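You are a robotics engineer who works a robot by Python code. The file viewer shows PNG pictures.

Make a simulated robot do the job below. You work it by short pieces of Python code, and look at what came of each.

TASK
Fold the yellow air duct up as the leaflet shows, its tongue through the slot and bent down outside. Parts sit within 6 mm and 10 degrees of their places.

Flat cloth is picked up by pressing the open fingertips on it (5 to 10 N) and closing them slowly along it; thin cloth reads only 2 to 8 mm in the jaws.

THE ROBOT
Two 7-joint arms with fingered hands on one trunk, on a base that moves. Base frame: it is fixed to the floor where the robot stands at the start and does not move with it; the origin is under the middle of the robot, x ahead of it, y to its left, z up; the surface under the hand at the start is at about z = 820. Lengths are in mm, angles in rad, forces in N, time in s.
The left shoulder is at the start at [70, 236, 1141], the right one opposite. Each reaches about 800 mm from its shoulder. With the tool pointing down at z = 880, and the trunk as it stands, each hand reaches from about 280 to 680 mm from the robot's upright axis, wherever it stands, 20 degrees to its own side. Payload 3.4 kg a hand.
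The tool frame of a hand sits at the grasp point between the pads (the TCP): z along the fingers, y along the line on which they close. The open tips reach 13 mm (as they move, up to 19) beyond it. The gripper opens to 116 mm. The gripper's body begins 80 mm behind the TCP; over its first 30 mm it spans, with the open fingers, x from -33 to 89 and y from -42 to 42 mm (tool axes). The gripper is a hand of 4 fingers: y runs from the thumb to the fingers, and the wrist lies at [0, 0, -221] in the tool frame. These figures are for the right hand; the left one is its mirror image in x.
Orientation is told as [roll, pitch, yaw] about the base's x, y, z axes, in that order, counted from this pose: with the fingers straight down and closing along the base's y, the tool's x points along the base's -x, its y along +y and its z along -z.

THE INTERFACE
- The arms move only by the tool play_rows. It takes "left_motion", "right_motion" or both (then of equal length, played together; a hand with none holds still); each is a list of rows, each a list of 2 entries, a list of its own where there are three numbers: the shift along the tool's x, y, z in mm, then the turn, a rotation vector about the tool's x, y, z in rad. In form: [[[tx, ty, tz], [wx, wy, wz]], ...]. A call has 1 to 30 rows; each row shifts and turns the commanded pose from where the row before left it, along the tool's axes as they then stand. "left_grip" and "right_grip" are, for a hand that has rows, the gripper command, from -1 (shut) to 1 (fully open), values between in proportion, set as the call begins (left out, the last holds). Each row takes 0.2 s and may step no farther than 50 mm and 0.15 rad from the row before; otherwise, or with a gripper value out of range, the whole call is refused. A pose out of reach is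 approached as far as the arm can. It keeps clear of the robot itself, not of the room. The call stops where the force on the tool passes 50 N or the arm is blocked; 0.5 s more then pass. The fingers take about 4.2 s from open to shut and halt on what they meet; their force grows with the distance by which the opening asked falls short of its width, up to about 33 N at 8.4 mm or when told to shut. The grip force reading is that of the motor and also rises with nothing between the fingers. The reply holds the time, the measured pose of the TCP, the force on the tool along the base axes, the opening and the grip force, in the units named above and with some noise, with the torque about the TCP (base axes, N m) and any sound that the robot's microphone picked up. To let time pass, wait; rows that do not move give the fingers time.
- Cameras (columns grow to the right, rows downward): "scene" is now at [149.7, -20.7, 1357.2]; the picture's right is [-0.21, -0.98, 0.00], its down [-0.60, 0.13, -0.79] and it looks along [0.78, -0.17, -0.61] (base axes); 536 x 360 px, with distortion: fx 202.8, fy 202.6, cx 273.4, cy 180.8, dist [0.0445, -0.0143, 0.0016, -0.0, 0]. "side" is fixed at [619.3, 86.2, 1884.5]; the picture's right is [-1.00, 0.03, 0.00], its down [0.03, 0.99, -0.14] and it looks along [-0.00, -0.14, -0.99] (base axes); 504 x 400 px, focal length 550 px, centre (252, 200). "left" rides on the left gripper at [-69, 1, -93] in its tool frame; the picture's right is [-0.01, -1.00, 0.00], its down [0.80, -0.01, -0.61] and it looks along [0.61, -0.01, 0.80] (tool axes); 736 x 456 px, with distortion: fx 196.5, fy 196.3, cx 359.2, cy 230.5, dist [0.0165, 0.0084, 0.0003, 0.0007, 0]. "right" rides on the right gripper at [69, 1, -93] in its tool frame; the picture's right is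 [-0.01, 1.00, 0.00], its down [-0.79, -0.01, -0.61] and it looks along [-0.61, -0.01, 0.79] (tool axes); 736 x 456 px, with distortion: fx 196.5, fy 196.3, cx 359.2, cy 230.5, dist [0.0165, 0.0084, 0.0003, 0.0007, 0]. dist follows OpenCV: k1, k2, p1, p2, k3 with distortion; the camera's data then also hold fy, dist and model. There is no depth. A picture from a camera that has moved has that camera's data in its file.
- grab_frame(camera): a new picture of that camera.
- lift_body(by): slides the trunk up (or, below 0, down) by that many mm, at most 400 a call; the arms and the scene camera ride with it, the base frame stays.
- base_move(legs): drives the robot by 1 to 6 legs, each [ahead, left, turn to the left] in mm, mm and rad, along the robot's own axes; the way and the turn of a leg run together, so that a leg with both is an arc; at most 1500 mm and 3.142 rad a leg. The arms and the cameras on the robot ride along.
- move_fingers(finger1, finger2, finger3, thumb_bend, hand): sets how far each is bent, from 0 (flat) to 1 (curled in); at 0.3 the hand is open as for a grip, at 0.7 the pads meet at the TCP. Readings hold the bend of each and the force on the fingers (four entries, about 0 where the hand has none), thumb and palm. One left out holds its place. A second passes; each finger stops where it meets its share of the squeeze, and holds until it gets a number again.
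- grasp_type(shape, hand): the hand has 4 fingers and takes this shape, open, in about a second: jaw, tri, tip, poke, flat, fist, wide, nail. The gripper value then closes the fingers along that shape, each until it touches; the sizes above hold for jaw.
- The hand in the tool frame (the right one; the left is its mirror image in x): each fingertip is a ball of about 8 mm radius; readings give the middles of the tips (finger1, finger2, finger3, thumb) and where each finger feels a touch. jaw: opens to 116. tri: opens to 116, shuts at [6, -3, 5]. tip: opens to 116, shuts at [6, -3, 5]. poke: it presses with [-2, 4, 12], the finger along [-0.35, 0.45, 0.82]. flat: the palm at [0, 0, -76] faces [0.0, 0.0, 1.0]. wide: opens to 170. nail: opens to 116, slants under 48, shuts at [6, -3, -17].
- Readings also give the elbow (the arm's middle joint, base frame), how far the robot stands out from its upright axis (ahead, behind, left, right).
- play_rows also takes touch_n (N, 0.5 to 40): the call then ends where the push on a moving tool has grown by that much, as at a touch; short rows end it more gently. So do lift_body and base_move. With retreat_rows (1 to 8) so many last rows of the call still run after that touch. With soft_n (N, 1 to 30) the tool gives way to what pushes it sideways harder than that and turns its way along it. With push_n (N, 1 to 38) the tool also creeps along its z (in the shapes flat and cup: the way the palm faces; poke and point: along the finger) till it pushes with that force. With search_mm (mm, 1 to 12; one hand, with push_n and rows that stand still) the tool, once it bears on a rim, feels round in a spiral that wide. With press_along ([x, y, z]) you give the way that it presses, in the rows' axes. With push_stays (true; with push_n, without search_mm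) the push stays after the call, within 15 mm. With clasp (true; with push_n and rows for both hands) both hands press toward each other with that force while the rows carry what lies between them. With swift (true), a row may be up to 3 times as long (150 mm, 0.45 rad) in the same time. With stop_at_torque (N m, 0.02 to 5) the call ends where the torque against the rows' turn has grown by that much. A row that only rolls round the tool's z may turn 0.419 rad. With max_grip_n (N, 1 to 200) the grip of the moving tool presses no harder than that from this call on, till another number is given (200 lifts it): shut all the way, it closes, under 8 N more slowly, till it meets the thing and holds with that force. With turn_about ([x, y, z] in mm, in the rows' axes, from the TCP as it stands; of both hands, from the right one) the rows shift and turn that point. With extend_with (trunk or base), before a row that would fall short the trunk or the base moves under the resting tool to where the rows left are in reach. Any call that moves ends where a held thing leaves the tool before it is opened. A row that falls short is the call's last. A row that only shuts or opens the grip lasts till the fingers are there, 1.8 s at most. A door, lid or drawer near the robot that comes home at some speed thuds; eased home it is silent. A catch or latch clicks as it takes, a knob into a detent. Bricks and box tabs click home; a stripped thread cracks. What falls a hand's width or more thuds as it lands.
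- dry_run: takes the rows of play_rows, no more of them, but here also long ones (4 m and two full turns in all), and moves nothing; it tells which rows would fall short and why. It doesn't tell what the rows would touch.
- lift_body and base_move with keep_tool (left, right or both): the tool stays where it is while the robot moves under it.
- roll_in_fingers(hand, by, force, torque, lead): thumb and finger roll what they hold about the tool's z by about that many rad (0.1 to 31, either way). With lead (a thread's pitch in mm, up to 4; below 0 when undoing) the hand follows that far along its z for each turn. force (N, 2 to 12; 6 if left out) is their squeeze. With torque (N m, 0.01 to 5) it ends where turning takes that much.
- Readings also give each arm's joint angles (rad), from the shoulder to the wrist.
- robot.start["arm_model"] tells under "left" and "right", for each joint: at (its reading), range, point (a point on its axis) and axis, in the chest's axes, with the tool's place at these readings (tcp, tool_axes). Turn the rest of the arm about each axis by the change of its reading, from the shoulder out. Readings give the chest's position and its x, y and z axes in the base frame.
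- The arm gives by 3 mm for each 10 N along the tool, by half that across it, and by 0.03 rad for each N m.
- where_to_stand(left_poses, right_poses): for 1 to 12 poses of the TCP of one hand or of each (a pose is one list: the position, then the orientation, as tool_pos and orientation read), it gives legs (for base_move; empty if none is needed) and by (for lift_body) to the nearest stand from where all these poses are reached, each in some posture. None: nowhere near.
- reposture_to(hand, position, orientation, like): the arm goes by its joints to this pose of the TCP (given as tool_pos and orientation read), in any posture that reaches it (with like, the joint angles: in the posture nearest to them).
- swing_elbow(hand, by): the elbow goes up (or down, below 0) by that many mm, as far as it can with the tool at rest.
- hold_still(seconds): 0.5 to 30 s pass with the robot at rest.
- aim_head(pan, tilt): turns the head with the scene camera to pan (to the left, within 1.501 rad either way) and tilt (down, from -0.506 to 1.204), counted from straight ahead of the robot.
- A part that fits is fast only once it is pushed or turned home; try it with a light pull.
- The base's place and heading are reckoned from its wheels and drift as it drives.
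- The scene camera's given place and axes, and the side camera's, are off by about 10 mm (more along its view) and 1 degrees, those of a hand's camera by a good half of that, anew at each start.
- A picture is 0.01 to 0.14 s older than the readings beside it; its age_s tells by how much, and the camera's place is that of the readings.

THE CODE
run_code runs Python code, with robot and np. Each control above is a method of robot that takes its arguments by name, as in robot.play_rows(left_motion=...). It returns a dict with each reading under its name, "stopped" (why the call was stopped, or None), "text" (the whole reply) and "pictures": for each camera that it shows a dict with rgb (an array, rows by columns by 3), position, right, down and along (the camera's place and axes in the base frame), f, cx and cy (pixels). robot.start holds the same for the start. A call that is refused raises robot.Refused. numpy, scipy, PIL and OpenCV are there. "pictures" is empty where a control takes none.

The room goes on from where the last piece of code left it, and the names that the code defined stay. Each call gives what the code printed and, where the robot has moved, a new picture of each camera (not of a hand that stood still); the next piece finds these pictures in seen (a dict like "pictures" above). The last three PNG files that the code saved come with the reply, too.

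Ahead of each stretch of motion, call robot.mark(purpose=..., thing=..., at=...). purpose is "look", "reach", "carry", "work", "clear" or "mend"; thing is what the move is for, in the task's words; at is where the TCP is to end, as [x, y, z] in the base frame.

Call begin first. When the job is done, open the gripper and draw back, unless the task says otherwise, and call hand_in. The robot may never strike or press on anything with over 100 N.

Request:
begin()

```text
The code runs in /workdir/runs/start0.
t: 0.0
left_tool_pos: [365.9, 189.2, 1075.7]
left_orientation: [0.001, 0.002, 0.001]
left_contact_force: [-0.3, 0.3, -0.1]
left_torque: [0.01, 0.02, 0.03]
left_opening: 115.8
left_finger_force: 0.1
left_shape: jaw
left_bend: [0.3, 0.3, 0.3, 0.3]
left_finger forces: [0.0, 0.0, 0.1, 0.1, 0.1, 0.0]
left_fingertips: [[-18.6, 65.4, 5.0], [19.2, 66.3, 5.1], [19.5, -66.0, 4.9], [-18.9, -65.9, 4.3]]
left_joint angles: [1.758, 0.967, -1.236, 2.114, -1.211, 1.923, -0.34]
left_elbow: [245.2, 446.8, 1182.0]
right_tool_pos: [366.8, -184.8, 1006.2]
right_orientation: [0.0, 0.002, 0.002]
right_contact_force: [-0.5, -0.9, 0.1]
right_torque: [-0.03, 0.05, 0.03]
right_opening: 115.8
right_finger_force: 0.0
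right_shape: jaw
right_bend: [0.3, 0.3, 0.3, 0.3]
right_finger forces: [0.0, 0.0, 0.0, 0.0, 0.0, 0.0]
right_fingertips: [[18.5, 65.9, 4.4], [-18.7, 66.3, 4.7], [-18.7, -65.6, 4.5], [18.9, -66.1, 4.8]]
right_joint angles: [1.243, 0.901, -0.909, 2.21, 1.644, -2.011, -0.314]
right_elbow: [253.3, -436.8, 1098.6]
trunk travel left (down, up): [-648.0, 292.0]
robot x, y, heading: [1.4, -0.7, 0.003]
stands out: [461.0, 263.0, 514.0, 509.0]
chest position: [2.3, -0.2, 1139.8]
chest axes: [[1.0, 0.0, -0.0024], [0.0, 1.0, 0.0], [0.0024, 0.0, 1.0]]
head pan, tilt: [-0.211, 0.653]
at 0 s; pictures: scene, right, left, side
```

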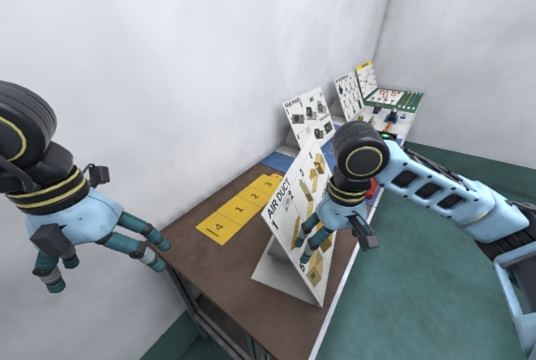

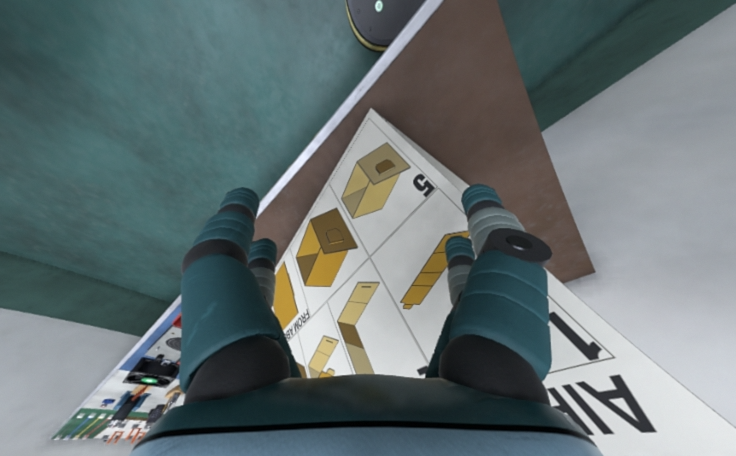

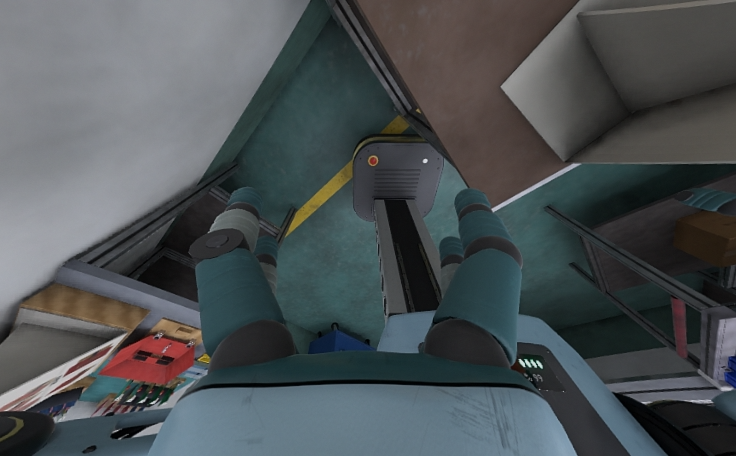

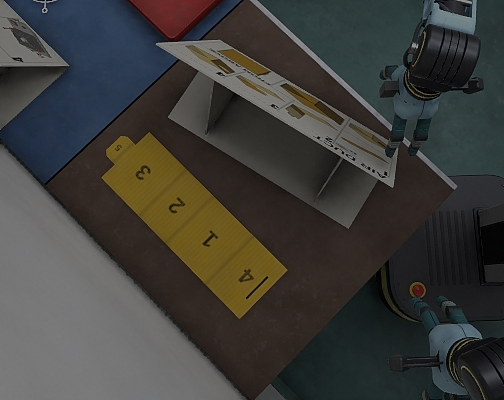

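```python
from PIL import Image
import cv2, json
print(robot.start.keys())
P=robot.start['pictures']
for k,v in P.items():
    print(k,{a:(b if a!='rgb' else b.shape) for a,b in v.items()})
def save(img,name,box=None,s=3,gain=1.0):
    im=img
    if box: im=im[box[1]:box[3],box[0]:box[2]]
    im=np.clip(im.astype(float)*gain,0,255).astype(np.uint8)
    im=cv2.resize(im,None,fx=s,fy=s,interpolation=cv2.INTER_CUBIC)
    Image.fromarray(im).save(name)
save(P['scene']['rgb'],'a.png',(170,110,400,330),5)
save(P['right']['rgb'][::-1,::-1],'b.png',(180,30,520,370),3)
save(P['side']['rgb'],'c.png',None,2.5,1.8)
print(robot.start['arm_model'])
```

```text
dict_keys(['stopped', 'text', 't', 'left_tool_pos', 'left_orientation', 'left_contact_force', 'left_torque', 'left_opening', 'left_finger_force', 'left_shape', 'left_bend', 'left_finger forces', 'left_fingertips', 'left_joint angles', 'left_elbow', 'right_tool_pos', 'right_orientation', 'right_contact_force', 'right_torque', 'right_opening', 'right_finger_force', 'right_shape', 'right_bend', 'right_finger forces', 'right_fingertips', 'right_joint angles', 'right_elbow', 'trunk travel left (down, up)', 'robot x, y, heading', 'stands out', 'chest position', 'chest axes', 'head pan, tilt', 'pictures', 'arm_model'])
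scene {'position': array([ 149.7,  -20.7, 1357.2]), 'right': array([-2.093e-01, -9.778e-01,  5.000e-04]), 'down': array([-0.5957,  0.1271, -0.7931]), 'along': array([ 0.7754, -0.1663, -0.6091]), 'f': 202.8, 'cx': 273.4, 'cy': 180.8, 'fy': 202.6, 'dist': array([ 0.0445, -0.0143,  0.0016, -0.    ,  0.    ]), 'model': 'radial', 'age_s': 0.024, 'rgb': (360, 536, 3)}
right {'position': array([ 297.5, -184.5, 1099.8]), 'right': array([ 9.4e-03,  1.0e+00, -3.0e-04]), 'down': array([ 0.7961, -0.0073,  0.6052]), 'along': array([ 0.6051, -0.0058, -0.7961]), 'f': 196.5, 'cx': 359.2, 'cy': 230.5, 'fy': 196.3, 'dist': array([0.0165, 0.0084, 0.0003, 0.0007, 0.    ]), 'model': 'radial', 'age_s': 0.039, 'rgb': (456, 736, 3)}
left {'position': array([ 433.8,  190.2, 1169. ]), 'right': array([ 0.0101, -0.9999, -0.0017]), 'down': array([-0.7942, -0.009 ,  0.6076]), 'along': array([-0.6075, -0.0048, -0.7943]), 'f': 196.5, 'cx': 359.2, 'cy': 230.5, 'fy': 196.3, 'dist': array([0.0165, 0.0084, 0.0003, 0.0007, 0.    ]), 'model': 'radial', 'age_s': 0.05, 'rgb': (456, 736, 3)}
side {'position': array([ 619.3,   86.2, 1884.5]), 'right': array([-0.9994,  0.0333,  0.    ]), 'down': array([ 0.0329,  0.9891, -0.1433]), 'along': array([-0.0048, -0.1432, -0.9897]), 'f': 549.5, 'cx': 252.0, 'cy': 200.0, 'age_s': 0.025, 'rgb': (400, 504, 3)}
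{'left': {'at': [1.75842, 0.96779, -1.23639, 2.11324, -1.21039, 1.92335, -0.34086], 'range': [[-1.15192, 2.96706], [-0.40143, 2.56563], [-2.56563, 2.56563], [0.03491, 2.51327], [-2.86234, 2.86234], [-2.00713, 2.00713], [-3.00197, 3.00197]], 'point': [[67.3, 169.2, 0.3], [67.3, 236.1, 0.3], [113.0, 303.6, 9.0], [239.7, 446.0, 43.0], [294.2, 372.4, 86.2], [359.0, 189.9, 157.7], [359.2, 189.9, 102.7]], 'axis': [[0.0, -1.0, 0.0], [-0.1889, 0.0, 0.982], [-0.5569, -0.8236, -0.1071], [0.4438, -0.1861, -0.8766], [-0.3137, 0.884, -0.3465], [0.942, 0.3356, 0.0034], [-0.0037, 0.0, 1.0]], 'slides': [False, False, False, False, False, False, False], 'tcp': [359.8, 189.9, -63.7], 'tool_axes': [[-1.0, -0.0015, -0.0037], [-0.0015, 1.0, 0.0], [0.0037, 0.0, -1.0]]}, 'right': {'at': [1.24285, 0.90111, -0.90984, 2.20994, 1.64375, -2.01027, -0.31346], 'range': [[-1.15192, 2.96706], [-0.40143, 2.56563], [-2.56563, 2.56563], [0.03491, 2.51327], [-2.86234, 2.86234], [-2.00713, 2.00713], [-3.00197, 3.00197]], 'point': [[67.3, -169.2, 0.2], [67.3, -236.1, 0.2], [115.5, -300.4, -16.0], [250.6, -436.5, -43.1], [304.4, -362.5, 0.4], [361.7, -184.9, 88.4], [361.9, -184.9, 33.4]], 'axis': [[0.0, -1.0, 0.0], [-0.3198, 0.0, -0.9475], [0.5881, -0.784, -0.1985], [-0.2035, -0.3811, 0.9019], [0.2774, 0.861, 0.4264], [0.9513, -0.3083, 0.0036], [0.0038, -0.0001, -1.0]], 'slides': [False, False, False, False, False, False, False], 'tcp': [362.5, -184.9, -133.1], 'tool_axes': [[-1.0, 0.0, -0.0038], [0.0, 1.0, -0.0001], [0.0038, -0.0001, -1.0]]}}
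at 0 s; pictures: a.png, b.png, c.png
```

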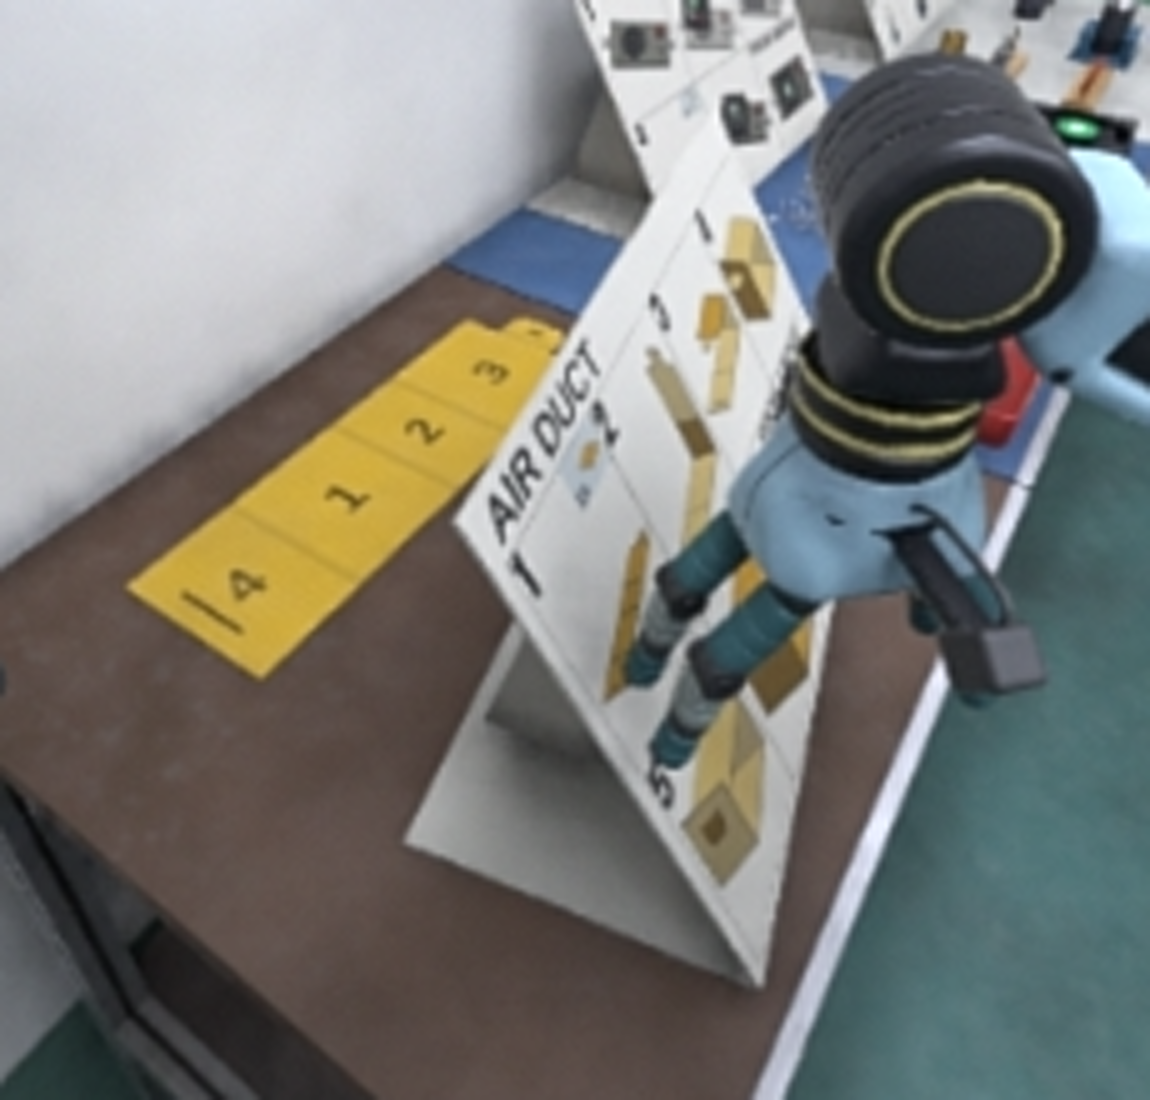

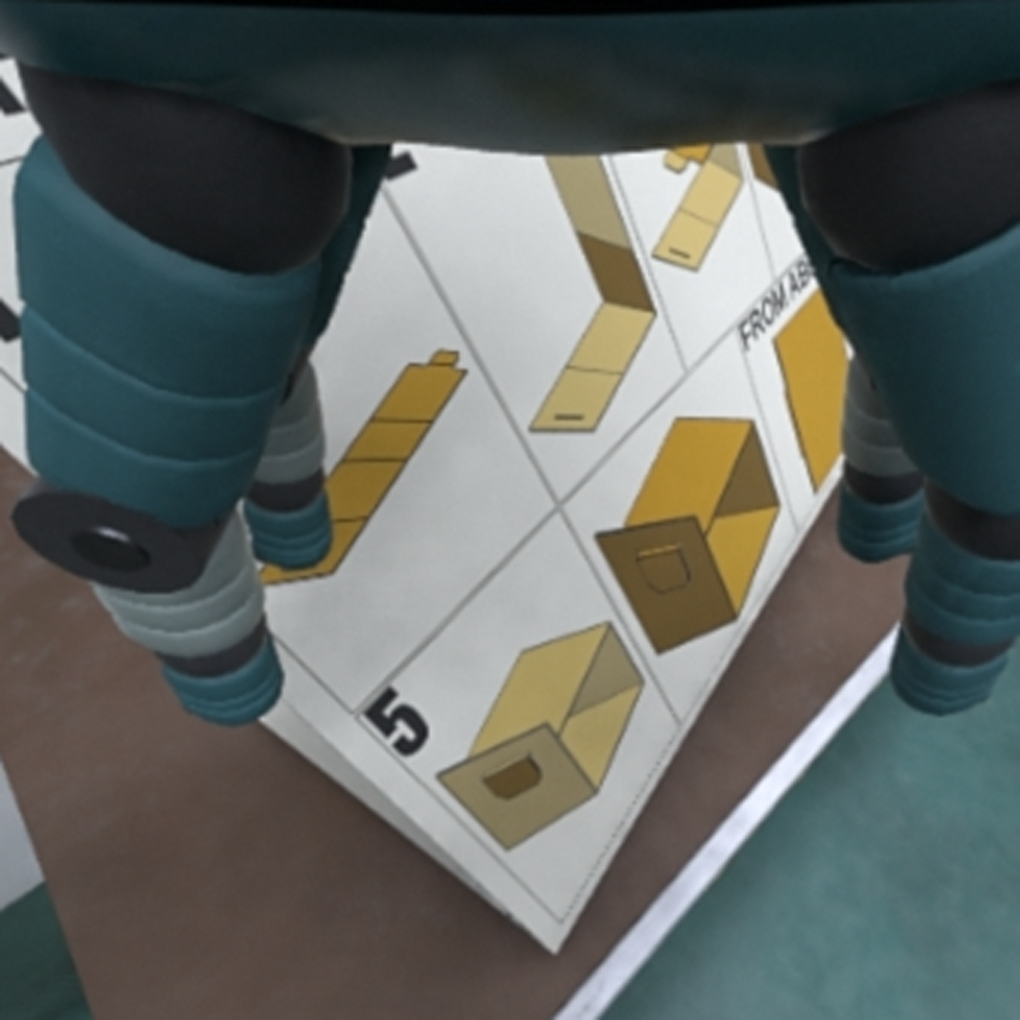

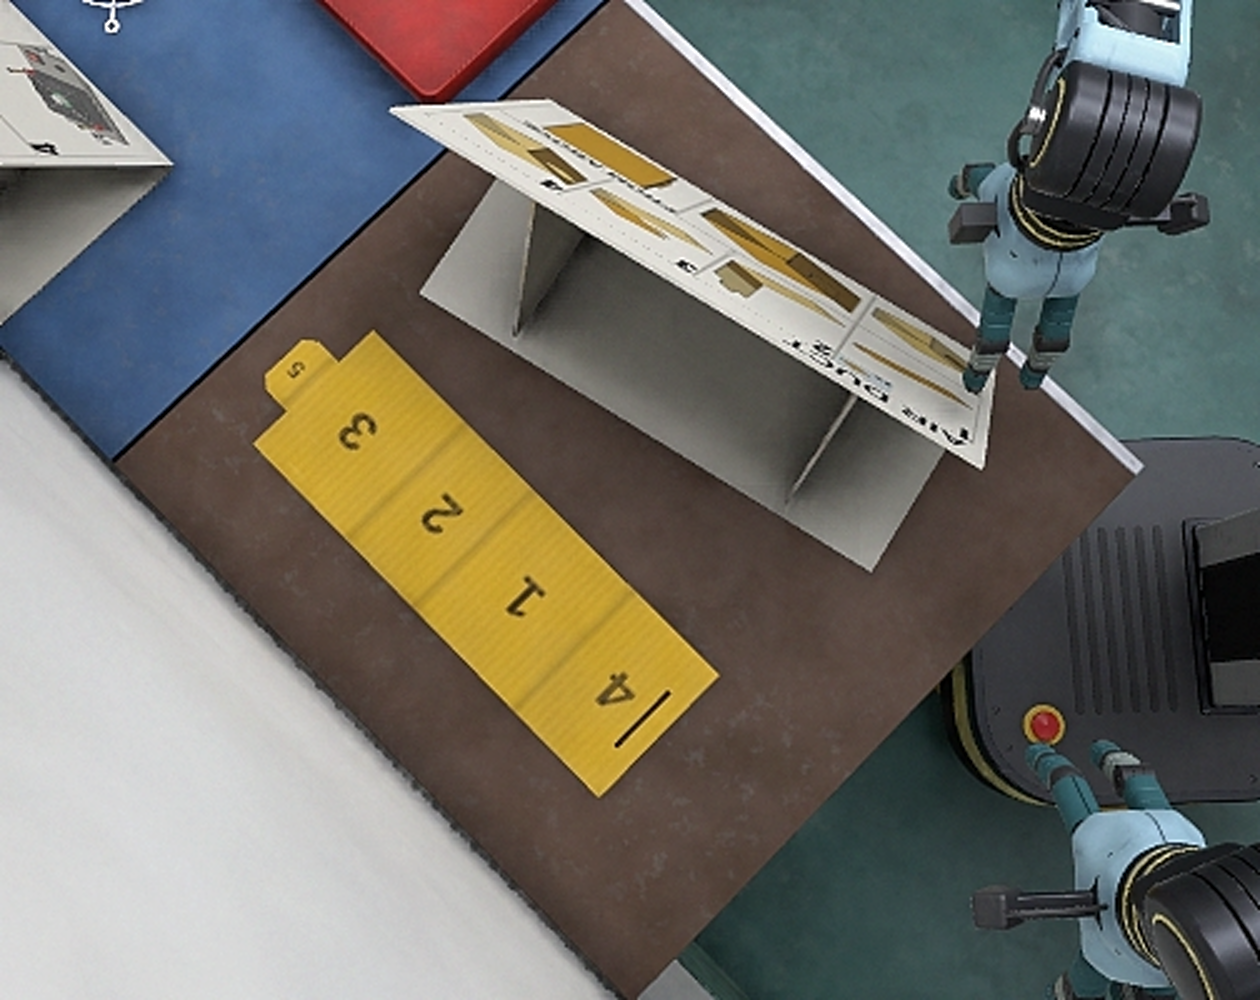

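```python
def ray(c,u,v):
    K=np.array([[c['f'],0,c['cx']],[0,c.get('fy',c['f']),c['cy']],[0,0,1.]])
    d=c.get('dist',np.zeros(5))
    p=cv2.undistortPointsIter(np.array([[[u,v]]],float),K,np.array(d,float),None,None,(cv2.TERM_CRITERIA_COUNT|cv2.TERM_CRITERIA_EPS,100,1e-9))[0,0]
    r=p[0]*np.array(c['right'])+p[1]*np.array(c['down'])+np.array(c['along'])
    return r/np.linalg.norm(r)
def onz(c,u,v,z=820):
    r=ray(c,u,v);o=np.array(c['position']);return o+r*(z-o[2])/r[2]
def proj(c,X):
    X=np.atleast_2d(np.array(X,float))-np.array(c['position'])
    x=X@np.array(c['right']);y=X@np.array(c['down']);z=X@np.array(c['along'])
    x=x/z;y=y/z
    k1,k2,p1,p2,k3=c.get('dist',np.zeros(5))
    r2=x*x+y*y;s=1+k1*r2+k2*r2**2+k3*r2**3
    xd=x*s+2*p1*x*y+p2*(r2+2*x*x);yd=y*s+p1*(r2+2*y*y)+2*p2*x*y
    return np.stack([c['f']*xd+c['cx'],c.get('fy',c['f'])*yd+c['cy']],-1)
def tri(obs):
    A=np.zeros((3,3));b=np.zeros(3)
    for c,u,v in obs:
        r=ray(c,u,v);M=np.eye(3)-np.outer(r,r);A+=M;b+=M@np.array(c['position'])
    X=np.linalg.solve(A,b)
    return X,[float(np.linalg.norm(np.cross(X-np.array(c['position']),ray(c,u,v)))) for c,u,v in obs]
np.set_printoptions(precision=1,suppress=True,linewidth=160)
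def avg(cam,n=8):
    fs=[robot.grab_frame(camera=cam)['pictures'][cam] for i in range(n)]
    c=dict(fs[0]);c['rgb']=np.mean([f['rgb'] for f in fs],0);return c
S0=avg('side');C0=avg('scene');R0=avg('right');L0=avg('left')
sp=lambda u,v:((u+.5)/2.5-.5,(v+.5)/2.5-.5)
cp=lambda u,v:((u+.5)/5-.5+170,(v+.5)/5-.5+110)
pts={'4wall':((599,797),(127,585)),'4front':((719,675),(262,679)),'3wall':((254,442),(462,321)),'leafbase':((873,572),(404,838)),'leaftop':((983,468),(454,522)),'tablefar':((116,460),(443,262))}
for k,(a,b) in pts.items():
    print(k,onz(S0,*sp(*a)),onz(C0,*cp(*b)),tri([(S0,*sp(*a)),(C0,*cp(*b))]))
for k,a in {'3front':(374,330),'tcorner':(1143,467),'tfrontfar':(625,0),'twall':(636,998),'leafbase2':(419,294),'leafbot':(548,100),'slot1':(668,692),'slot2':(617,746),'t1':(338,361),'t2':(287,410),'t3':(303,340),'t4':(265,377)}.items():
    print(k,onz(S0,*sp(*a)))
save(S0['rgb'],'a.png',(90,120,300,330),5,1.8)
save(C0['rgb'],'b.png',None,2.5)
save(L0['rgb'],'c.png',None,2,1.3)
```

```text
4wall [645.8 158.5 820. ] [642.9 141.  820. ] (array([648. , 151.2, 812.7]), [8.09880966808779, 8.098809668087808])
4front [550.8  69.7 820. ] [549.3  54.1 820. ] (array([551.9,  62.2, 814.6]), [7.524796185874258, 7.5247961858742265])
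3wall [ 909.2 -124.4  820. ] [ 895.6 -127.6  820. ] (array([ 912.7, -128.5,  807.4]), [1.5401420814960594, 1.540142081495964])
leafbase [427.9  -5.6 820. ] [433.5 -19.  820. ] (array([429.6, -12.1, 825.3]), [6.957163586396541, 6.957163586396539])
leaftop [336.7 -84.6 820. ] [652.4 -81.  820. ] (array([ 406.3,  -47.1, 1082.2]), [4.4888186697807155, 4.488818669780735])
tablefar [1017.6 -113.7  820. ] [ 998.7 -125.9  820. ] (array([1024.5, -123.1,  802.6]), [6.056683714611575, 6.056683714611465])
3front [ 814.1 -212.1  820. ]
tcorner [211.  -81.2 820. ]
tfrontfar [ 605. -486.  820.]
twall [622.7 305.9 820. ]
leafbase2 [ 778.  -240.6  820. ]
leafbot [ 670.7 -400.9  820. ]
slot1 [590.5  81.4 820. ]
slot2 [630.9 120.8 820. ]
t1 [ 842.9 -187.7  820. ]
t2 [ 883.3 -149.3  820. ]
t3 [ 870.7 -205.8  820. ]
t4 [ 900.8 -176.6  820. ]
at 0 s; pictures: a.png, b.png, c.png
```

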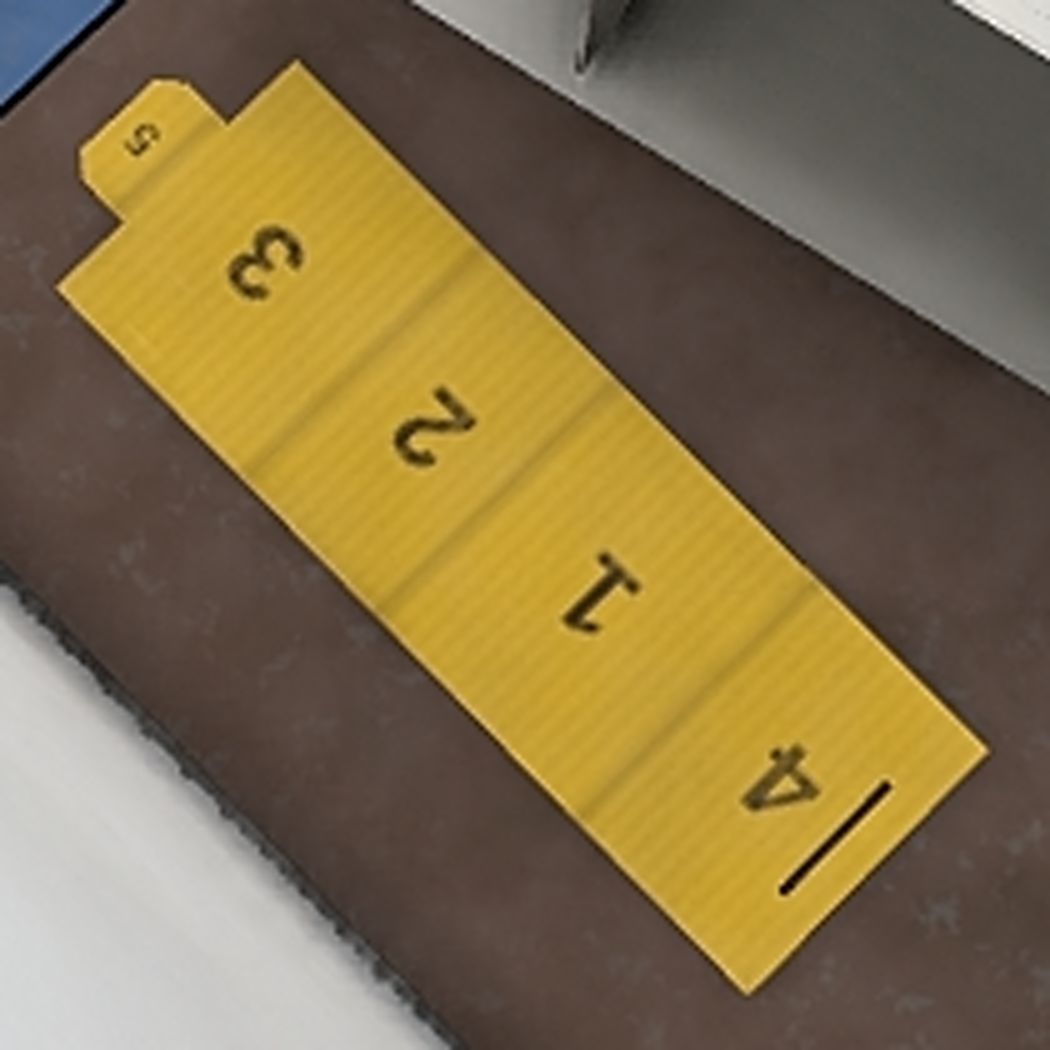

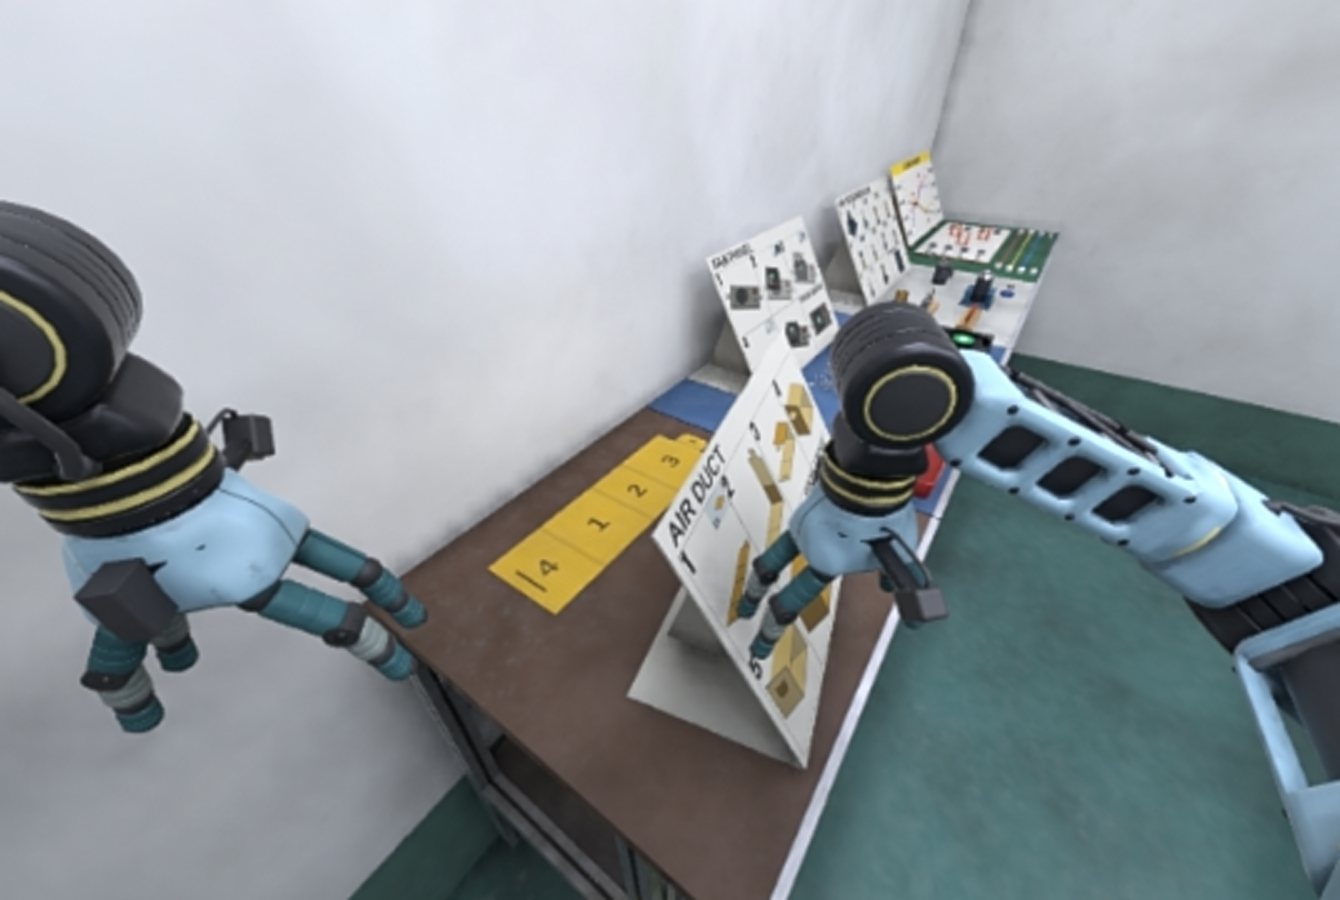

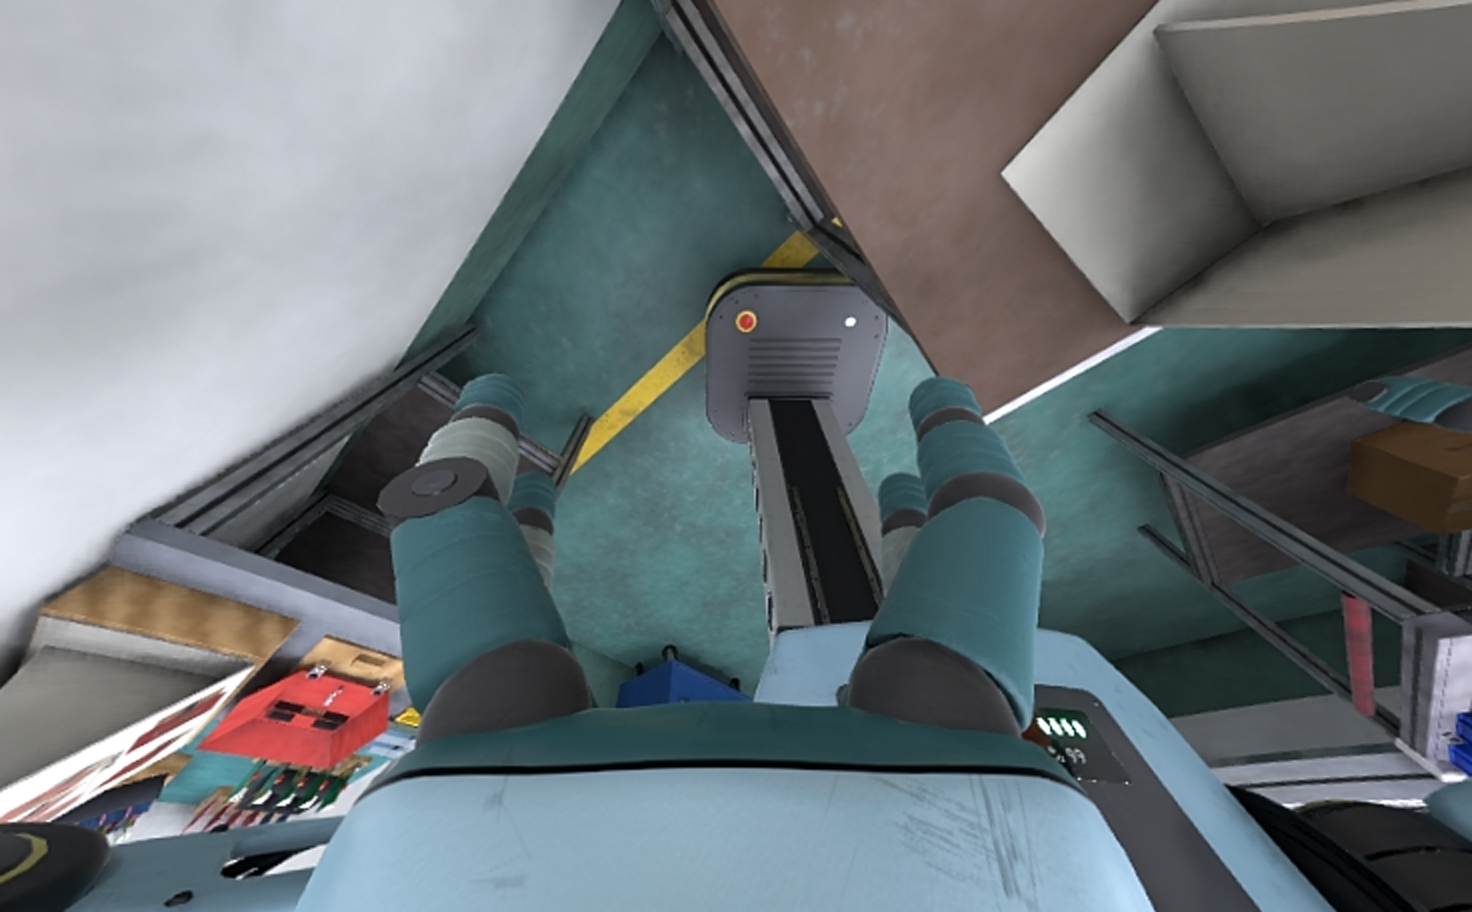

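```python
from scipy.spatial.transform import Rotation as Rot, Slerp
from scipy.optimize import least_squares
from scipy.ndimage import map_coordinates
def rect(c,O,U,V,ur,vr,s=3):
    us=np.arange(ur[0],ur[1],1/s);vs=np.arange(vr[1],vr[0],-1/s)
    uu,vv=np.meshgrid(us,vs)
    X=O+uu[...,None]*U+vv[...,None]*V
    p=proj(c,X.reshape(-1,3)).reshape(*uu.shape,2).astype(np.float32)
    return cv2.remap(c['rgb'].astype(np.float32),p[...,0],p[...,1],cv2.INTER_CUBIC),us,vs
q=lambda u,v:onz(S0,(u+.5)/5-.5+90,(v+.5)/5-.5+120,822)
A,B,Cc,D=q(748,996),q(990,750),q(298,59),q(56,288)
O=(A+B)/2;U=((Cc+D)/2-O);print(np.linalg.norm(U),np.linalg.norm(A-B),np.linalg.norm(Cc-D));U/=np.linalg.norm(U);V=np.cross([0,0,1],U)
print(O,np.degrees(np.arctan2(U[1],U[0])))
im,us,vs=rect(S0,O,U,V,(-20,440),(-85,85))
im2,_,_=rect(C0,O+[-3,-16,0],U,V,(-20,440),(-85,85))
save(np.vstack([im*1.8,im2]),'a.png',None,1)
def prof(im,us,vs,v0,v1): return im[(vs>v0)&(vs<v1)][...,0].mean(0)
p=prof(im,us,vs,35,58)+prof(im,us,vs,-58,-35)
from scipy.signal import find_peaks
i,_=find_peaks(-p,prominence=8);print(us[i])
p2=prof(im,us,vs,-20,-10)+prof(im,us,vs,10,20)
i,_=find_peaks(-p2,prominence=8);print(us[i])
for pp in (p,p2):
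    g=np.abs(np.gradient(pp));i,_=find_peaks(g,height=8);print('edges',us[i])
for a,b in((16,20),(120,140),(340,370),(392,402)):
    pv=im[:,(us>a)&(us<b),0].mean(1);g=np.abs(np.gradient(pv));i,_=find_peaks(g,height=4);print(a,b,vs[i])
r=robot.grab_frame(camera='side');print(r.keys());print(r['text'])
try:
    import matplotlib;print('mpl')
except Exception as e: print(e)
```

```text
385.82406015484594 130.8256982627207 131.00452990183183
[598.2 114.3 822. ] -46.89378841607876
[ -1.7  93.  115.3 176.3 204.7 278.7 382.  388.3]
[ -1.    7.   18.7  50.3  93.3 149.7 157.  204.3 238.3 246.  279.  331.3 339.3 366.  392.7 422. ]
edges [  0.3 386.7]
edges [  0.3  16.7  20.3  54.7 420.3]
16 20 [ 65.7  29.7  25.7  24.  -29.  -65. ]
120 140 [ 65.7 -64.7]
340 370 [ 65.7 -65. ]
392 402 [ 28.7 -27.3]
dict_keys(['stopped', 'text', 'taken', 'pictures'])
taken
No module named 'matplotlib'
at 0 s; pictures: a.png
```

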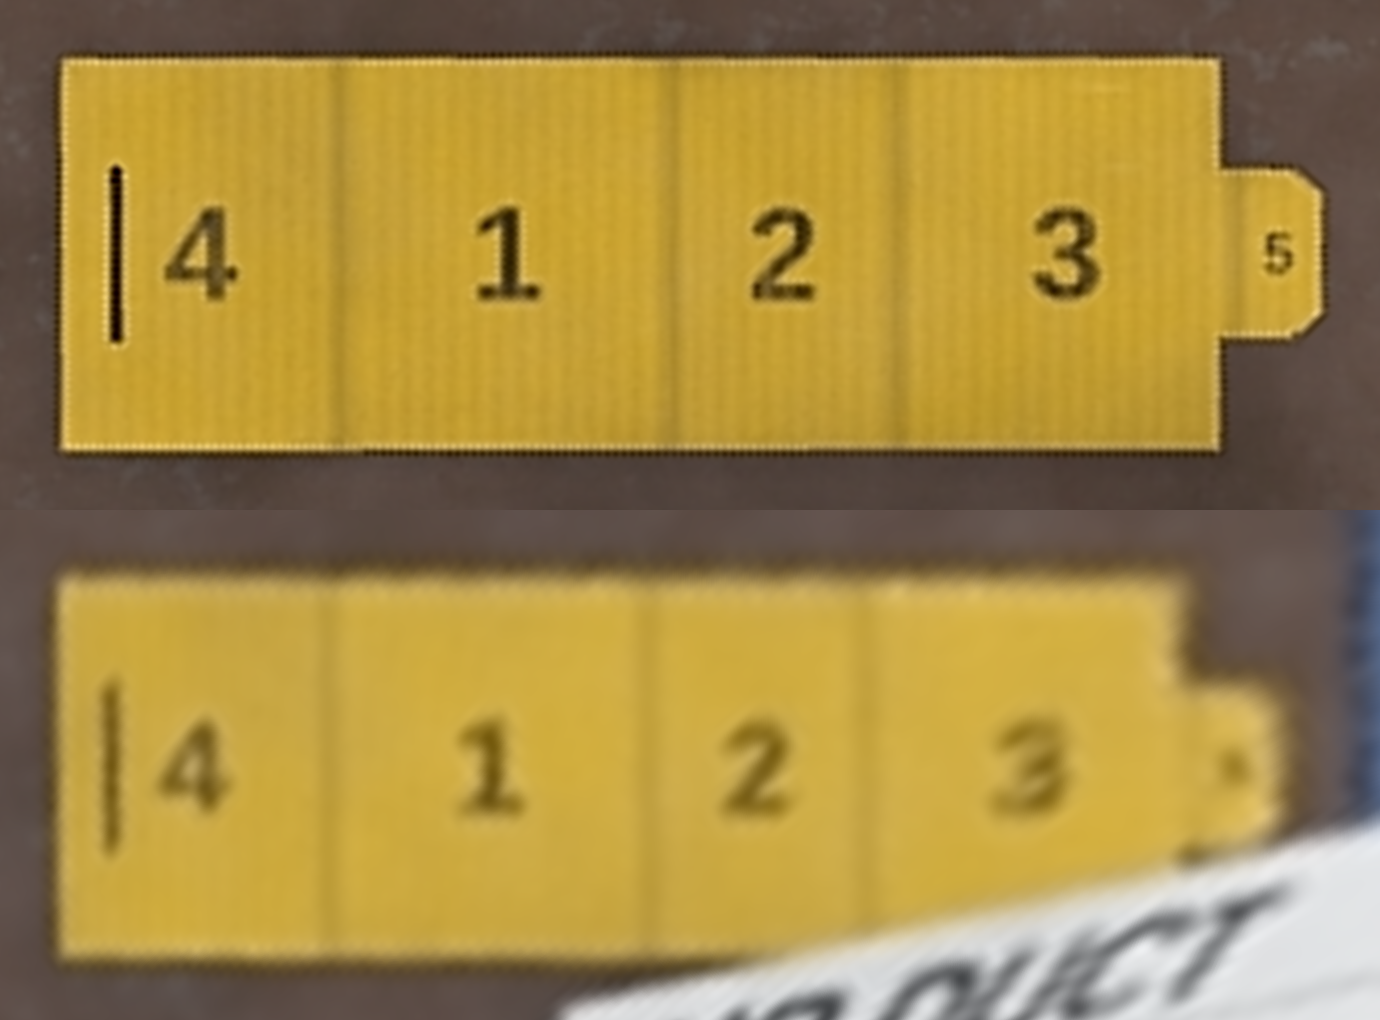

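```python
AM=robot.start['arm_model']
R_REF=np.diag([-1.,1,-1])
def o2R(o): return Rot.from_euler('xyz',o).as_matrix()@R_REF
def R2o(R): return Rot.from_matrix(R@R_REF).as_euler('xyz')
def rv(a,deg): a=np.array(a,float);return Rot.from_rotvec(a/np.linalg.norm(a)*np.radians(deg)).as_matrix()
EX,EY,EZ=np.eye(3)
def fk(h,q,chest):
    m=AM[h];R=np.eye(3);t=np.zeros(3);pts=[]
    for i in range(7):
        p=np.array(m['point'][i]);a=np.array(m['axis'][i]);a=a/np.linalg.norm(a)
        pts.append(R@p+t)
        Ri=Rot.from_rotvec(a*(q[i]-m['at'][i])).as_matrix()
        t=t+R@(p-Ri@p);R=R@Ri
    cp_,cR=chest
    return cp_+cR@(R@np.array(m['tcp'])+t), cR@R@np.array(m['tool_axes']).T, np.array([cp_+cR@p for p in pts])
def chest_of(r,dz=0): return (np.array(r['chest position'])+[0,0,dz],np.array(r['chest axes']).T)
def ik(h,p,R,chest,q0,w=0.02):
    rg=np.array(AM[h]['range']);q0=np.clip(q0,rg[:,0]+.02,rg[:,1]-.02);mid=rg.mean(1);half=(rg[:,1]-rg[:,0])/2
    def f(q):
        pp,RR,_=fk(h,q,chest)
        return np.r_[(pp-p)/20,Rot.from_matrix(RR@R.T).as_rotvec()*10,w*(q-q0),0.01*((q-mid)/half)**5]
    s=least_squares(f,q0,bounds=(rg[:,0]+.01,rg[:,1]-.01),max_nfev=60)
    pp,RR,pts=fk(h,s.x,chest)
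    return s.x,np.linalg.norm(pp-p),np.degrees(Rot.from_matrix(RR@R.T).magnitude()),pts
st=robot.start
for h in('left','right'):
    print(fk(h,st[h+'_joint angles'],chest_of(st))[0],st[h+'_tool_pos'])
# more views of table corner / leaflet base
print('leafbase L',onz(L0,1001/2,175/2,822),tri([(L0,1001/2,175/2),(S0,*sp(873,572)),(C0,*cp(404,838))]))
print('leaf front corner',onz(L0,1131/2,322/2,822),onz(R0,371,108,822),onz(C0,*cp(764,988),822),tri([(L0,1131/2,322/2),(R0,371,108),(C0,*cp(764,988))]))
print('table wall corner',onz(R0,595,272),onz(C0,*cp(0,765)),onz(C0,*cp(375,1098)),onz(L0,712/2,0),onz(L0,936/2,375/2),onz(R0,500,0))
print('leaf top far',tri([(S0,*sp(390,106)),(C0,*cp(722,120))]))
def frame(x,z): x=np.array(x,float);z=np.array(z,float);z/=np.linalg.norm(z);x=x-z*(x@z);x/=np.linalg.norm(x);return np.array([x,np.cross(z,x),z]).T
np.set_printoptions(precision=2)
rng=np.random.default_rng(0)
def sols(h,p,R,dz=0,n=8):
    rg=np.array(AM[h]['range'])
    for k in range(n):
        q0=np.array(st[h+'_joint angles']) if k==0 else rng.uniform(rg[:,0],rg[:,1])
        q,e,a,pts=ik(h,np.array(p,float),R,chest_of(st,dz),q0)
        if e<2 and a<1 or k==0: print(k,q,round(e,1),round(a,1),'elbow',pts[3].round())
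print('pinch cam near');sols('left',[378,130,821],frame(EX,-EY))
print('pinch cam far');sols('left',[378,130,821],frame(-EX,-EY))
```

```text
[ 361.9  189.4 1075.1] [365.9, 189.2, 1075.7]
[ 364.5 -185.2 1006.1] [366.8, -184.8, 1006.2]
leafbase L [423.6  -7.4 822. ] (array([427.7, -10.9, 821.9]), [5.097549423402266, 5.443847984929669, 9.095862630580859])
leaf front corner [ 321.8 -161.6  822. ] [ 324.2 -170.7  822. ] [ 326.4 -177.5  822. ] (array([ 323.6, -172.1,  818.4]), [6.272873342865709, 1.8041880538457238, 6.906439367593438])
table wall corner [620.4 291.3 820. ] [524.6 198.  820. ] [322.2   6.9 820. ] [503.  195.4 820. ] [272.3 -17.6 820. ] [244.9 -54.9 820. ]
leaf top far (array([ 758.9, -292.1, 1060.1]), [1.6513812163957378, 1.6513812163958004])
pinch cam near
0 [ 1.14  1.01 -2.08  1.52 -2.85 -1.14 -2.57] 0.0 0.0 elbow [ 215.  454. 1058.]
1 [ 1.44  0.84 -2.56  1.52  0.63  1.24  0.36] 0.0 0.0 elbow [ 259.  429. 1091.]
4 [-0.06  0.54 -0.17  1.52 -1.02  1.45  1.38] 0.0 0.0 elbow [ 85. 372. 902.]
7 [ 1.14  1.01 -2.08  1.52 -2.85 -1.14 -2.57] 0.0 0.0 elbow [ 215.  454. 1058.]
pinch cam far
0 [ 0.42  1.02 -1.1   1.52 -0.27  1.13 -2.19] 0.0 0.0 elbow [149. 455. 994.]
3 [ 0.53  1.04 -1.25  1.52 -0.18  1.12 -2.25] 0.0 0.0 elbow [ 160.  458. 1005.]
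4 [ 0.25  0.95 -0.85  1.52 -0.43  1.17 -2.09] 0.0 0.0 elbow [132. 446. 974.]
6 [-0.04  0.6  -0.24  1.52 -0.95  1.41 -1.79] 0.0 0.0 elbow [ 88. 385. 909.]
7 [-0.02  0.06  0.3   1.52  1.62 -1.87  1.51] 0.0 0.0 elbow [ 91. 260. 867.]
at 0 s; pictures: none, as the robot has not moved
```

```python
O0=np.array([596.,108.,822.]);U0=rv(EZ,-46.5)@EX;V0=np.cross(EZ,U0)
LF=[np.array(a,float) for a in([406,-47,1085],[752,-290,1085],[670,-408,820],[323,-170,820])]
LFP=np.array([(1-b)*((1-a)*LF[0]+a*LF[1])+b*((1-a)*LF[3]+a*LF[2]) for a in np.linspace(0,1,30) for b in np.linspace(0,1,20)])
def spheres(h,p,R,pts):
    sg=1 if h=='right' else -1
    S=[(pts[3],65,'elbow'),(pts[5],60,'wrist')]
    for a in(.25,.5,.75): S.append((pts[3]*(1-a)+pts[5]*a,55,'fore'))
    S+=[(p+R@[0,0,-160],48,'neck'),(p+R@[0,0,-100],52,'body'),(p+R@[72*sg,0,-95],22,'cam')]
    return S
def clear(h,p,R,pts):
    S=spheres(h,p,R,pts)
    w=min((148-(c-O0)@V0-r,n) for c,r,n in S)
    l=min((np.linalg.norm(LFP-c,axis=1).min()-r,n) for c,r,n in S)
    def dt(c):
        u=(c-O0)@U0;v=(c-O0)@V0
        return np.linalg.norm([max(-125-u,0),max(-420-v,0),max(c[2]-820,0)])
    t=min((dt(c)-r,n) for c,r,n in S)
    return 'wall %d %s leaf %d %s table %d %s'%(*w,*l,*t)
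def interp(p0,R0_,p1,R1,n):
    d=Rot.from_matrix(R1@R0_.T).as_rotvec()
    return [(p0+(np.array(p1)-p0)*k/n,Rot.from_rotvec(d*k/n).as_matrix()@R0_) for k in range(1,n+1)]
def sim(h,wps,r=None,n=4,allp=False):
    r=r or st
    q=np.array(r[h+'_joint angles']);p=np.array(r[h+'_tool_pos']);R=o2R(r[h+'_orientation']);dz=0
    for name,p1,R1,dz1 in wps:
        for k,(pp,RR) in enumerate(interp(p,R,p1,R1,n)):
            q,e,a,pts=ik(h,pp,RR,chest_of(r,dz+(dz1-dz)*(k+1)/n),q)
            if allp or k==n-1: print(name,pp.round(),q,'err %.1f %.1f'%(e,a),'elb',pts[3].round(),clear(h,pp,RR,pts))
        p,R,dz=np.array(p1,float),R1,dz1
def Rpress(head,tilt,camnear):
    u=rv(EZ,head)@EX;z=u*np.sin(np.radians(tilt))-EZ*np.cos(np.radians(tilt))
    return frame(u if camnear else -u,z)
def RL(ang): return rv(EY,ang)@frame(EX,-EY)      # panel 4 raised by ang
def RR_(ang): return rv(-EY,ang)@frame(-EX,EY)     # panel 3 direction angle
for cn in(0,1):
    print('camnear',cn)
    sim('left',[('press',O0+130*U0+[0,0,20],Rpress(-46.5,32,cn),0),('drag',[450,80,842],Rpress(0,20,cn),0),('mid',[400,170,880],rv(EX,40)@RL(0),0),('pinch',[378,130,821],RL(0),0),('lift',[330,60,1200],RL(0),250),('f4',[330,60,1200],RL(100),250),('down',[440,110,860],RL(90),100)])
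print()
sim('right',[('up',[367,-185,1256],R_REF,250),('pin',[600,-40,1200],RR_(0),250),('f2',[476,-40,1325],RR_(90),250),('f3',[425,-40,1275],RR_(180),250),('f3+',[425,-40,1265],RR_(205),250)])
```

```text
camnear 0
press [685.  14. 842.] [ 1.31  0.11 -1.42  0.68 -1.66  0.91 -1.88] err 0.0 0.0 elb [ 337.  237. 1074.] wall 88 wrist leaf 171 fore table 54 body
drag [450.  80. 842.] [ 1.27  0.63 -1.56  2.03 -2.2   1.47 -0.14] err 0.0 0.0 elb [ 297.  374. 1071.] wall 116 elbow leaf 75 wrist table 63 body
mid [400. 170. 880.] [ 1.95  1.21 -2.56  2.3  -2.32  0.14 -2.99] err 58.3 22.8 elb [ 182.  486. 1159.] wall 115 neck leaf 273 body table 114 body
pinch [378. 130. 821.] [ 1.3   0.94 -2.32  1.52 -2.69 -1.17 -2.67] err 0.0 0.0 elb [ 236.  445. 1074.] wall 78 wrist leaf 310 body table 61 body
lift [ 330.   60. 1200.] [ 1.6   1.22 -2.29  2.15 -2.8  -0.75 -2.49] err 0.0 0.0 elb [ 185.  485. 1374.] wall 121 elbow leaf 196 body table 339 body
f4 [ 330.   60. 1200.] [ 1.77  1.15 -2.49  2.15 -2.66 -0.78 -0.86] err 0.0 0.0 elb [ 200.  478. 1393.] wall 115 elbow leaf 196 body table 339 body
down [440. 110. 860.] [ 1.08  0.59 -2.25  0.95 -2.58 -1.36 -1.04] err 0.0 0.0 elb [ 273.  370. 1112.] wall 47 wrist leaf 274 cam table 17 body
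camnear 1
press [685.  14. 842.] [ 1.34  0.11 -1.48  0.68 -1.6   0.89  1.26] err 0.0 0.0 elb [ 338.  238. 1078.] wall 87 wrist leaf 171 fore table 42 cam
drag [450.  80. 842.] [ 1.25  0.63 -1.53  2.03 -2.22  1.49  2.99] err 0.0 0.0 elb [ 295.  374. 1065.] wall 117 elbow leaf 75 wrist table 63 body
mid [400. 170. 880.] [ 0.89  1.33 -1.2   1.98 -0.98  0.95  1.85] err 0.0 0.0 elb [ 147.  495. 1091.] wall 70 wrist leaf 273 body table 114 body
pinch [378. 130. 821.] [ 0.41  1.01 -1.08  1.52 -0.28  1.14  0.96] err 0.0 0.0 elb [148. 455. 993.] wall 78 wrist leaf 310 body table 61 body
lift [ 330.   60. 1200.] [ 0.44  1.26 -1.03  2.15 -0.24  0.73  1.14] err 0.0 0.0 elb [ 129.  488. 1299.] wall 159 elbow leaf 196 body table 339 body
f4 [ 330.   60. 1200.] [ 0.76  1.29 -1.37  2.15 -0.08  0.72  2.76] err 0.0 0.0 elb [ 144.  491. 1320.] wall 147 elbow leaf 196 body table 339 body
down [440. 110. 860.] [ 0.71  0.68 -1.45  0.95 -0.1   1.3   2.39] err 0.0 0.0 elb [ 223.  385. 1068.] wall 47 wrist leaf 274 cam table 17 body

up [ 367. -185. 1256.] [ 1.55  0.99 -1.24  2.2   1.75 -1.83 -0.34] err 0.0 0.0 elb [ 242. -450. 1395.] wall 455 wrist leaf 250 body table 484 body
pin [ 600.  -40. 1200.] [ 0.98  0.3  -0.77  0.67  2.37 -1.39 -1.7 ] err 0.0 0.0 elb [ 303. -297. 1257.] wall 263 body leaf 67 neck table 319 wrist
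f2 [ 476.  -40. 1325.] [ 0.56  0.54 -0.36  1.76  2.08 -1.16 -2.6 ] err 0.0 0.0 elb [ 219. -369. 1201.] wall 353 body leaf 149 cam table 357 elbow
f3 [ 425.  -40. 1275.] [ 1.36  1.1  -1.69  1.94  0.08  0.74 -1.95] err 0.0 0.0 elb [ 215. -467. 1355.] wall 365 cam leaf 148 body table 395 wrist
f3+ [ 425.  -40. 1265.] [ 1.23  1.09 -1.56  1.92 -0.    0.74 -2.34] err 0.0 0.0 elb [ 212. -466. 1339.] wall 369 cam leaf 139 body table 385 wrist
at 0 s; pictures: none, as the robot has not moved
```

```python
CMD={h:[np.array(st[h+'_tool_pos'],float),o2R(st[h+'_orientation'])] for h in('left','right')}
last=st
def rows_of(h,poses,start=None):
    p,R=start or CMD[h];rows=[]
    for p1,R1 in poses:
        rows.append([(R.T@(p1-p)).tolist(),Rot.from_matrix(R.T@R1).as_rotvec().tolist()]);p,R=p1,R1
    return rows
def line(h,wps,step=35,ang=0.13,start=None):
    p,R=start or CMD[h];out=[]
    for p1,R1 in wps:
        p1=np.array(p1,float);R1=R if R1 is None else R1
        n=max(1,int(np.ceil(max(np.linalg.norm(p1-p)/step,Rot.from_matrix(R1@R.T).magnitude()/ang))))
        out+=interp(p,R,p1,R1,n);p,R=p1,R1
    return out
def meas(h,r=None): r=r or last;return [np.array(r[h+'_tool_pos'],float),o2R(r[h+'_orientation'])]
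def rep(r,hs=('left','right')):
    print('t',r['t'],'stopped',r['stopped'],[l for l in r['text'].split('\n') if 'sound' in l or 'heard' in l])
    for h in hs:
        p,R=meas(h,r);q=r[h+'_joint angles'];_,_,pts=fk(h,q,chest_of(r))
        print(' ',h,p,'dcmd',p-CMD[h][0],np.degrees(Rot.from_matrix(R@CMD[h][1].T).as_rotvec()),'F',r[h+'_contact_force'],'T',r[h+'_torque'],'open',r[h+'_opening'],r[h+'_finger_force'],r[h+'_finger forces'])
        print('    tips',r[h+'_fingertips'],'q',q,'elb',r[h+'_elbow'],clear(h,p,R,pts),'chest z',r['chest position'][2])
def play(left=None,right=None,quiet=False,**kw):
    global last
    ps={h:v for h,v in(('left',left),('right',right)) if v}
    n=max(len(v) for v in ps.values())
    ps={h:v+[v[-1]]*(n-len(v)) for h,v in ps.items()}
    for i in range(0,n,30):
        r=robot.play_rows(**{h+'_motion':rows_of(h,v[i:i+30]) for h,v in ps.items()},**kw);last=r
        for h,v in ps.items(): CMD[h]=list(v[i:i+30][-1])
        if r['stopped']:
            for h in ps: CMD[h]=meas(h)
            break
    if not quiet: rep(r,ps.keys())
    return r
Rp0=Rpress(-46.5,33,1);Pp0=O0+155*U0+[0,0,28]
pre=Pp0-25*U0+[0,0,60]
wps=[(pre,Rp0),(Pp0,Rp0),(np.array([465,78,850.]),Rpress(0,25,1)),(np.array([385,165,900.]),rv(EX,40)@RL(0)),(np.array([365,128,821.]),RL(0))]
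print(robot.dry_run(left_motion=rows_of('left',wps))['text'])
sim('left',[('pre',pre,Rp0,0)],n=6,allp=True)
```

```text
every row is in reach
left fingertips at the last pose, as now bent (base frame): [[344.0, 124.0, 887.0], [382.0, 124.0, 887.0], [382.0, 123.0, 755.0], [344.0, 123.0, 755.0]]
pre [ 419.  160. 1048.] [ 1.73  0.87 -1.35  1.91 -1.27  1.76 -0.1 ] err 0.0 0.0 elb [ 263.  428. 1177.] wall 104 elbow leaf 175 body table 277 body
pre [ 472.  131. 1020.] [ 1.68  0.78 -1.41  1.73 -1.32  1.6   0.16] err 0.0 0.0 elb [ 282.  409. 1167.] wall 103 elbow leaf 162 body table 245 body
pre [526. 101. 993.] [ 1.62  0.68 -1.45  1.55 -1.36  1.43  0.44] err 0.0 0.0 elb [ 299.  386. 1154.] wall 98 cam leaf 162 body table 215 body
pre [579.  72. 965.] [ 1.56  0.57 -1.47  1.37 -1.42  1.26  0.74] err 0.0 0.0 elb [ 316.  358. 1140.] wall 88 wrist leaf 171 body table 181 cam
pre [632.  43. 938.] [ 1.51  0.41 -1.5   1.16 -1.49  1.1   1.06] err 0.0 0.0 elb [ 331.  320. 1126.] wall 84 wrist leaf 179 body table 143 cam
pre [685.  14. 910.] [ 1.47  0.19 -1.52  0.83 -1.55  0.96  1.36] err 0.0 0.0 elb [ 342.  259. 1113.] wall 87 wrist leaf 174 wrist table 108 cam
at 0 s; pictures: scene, side
```

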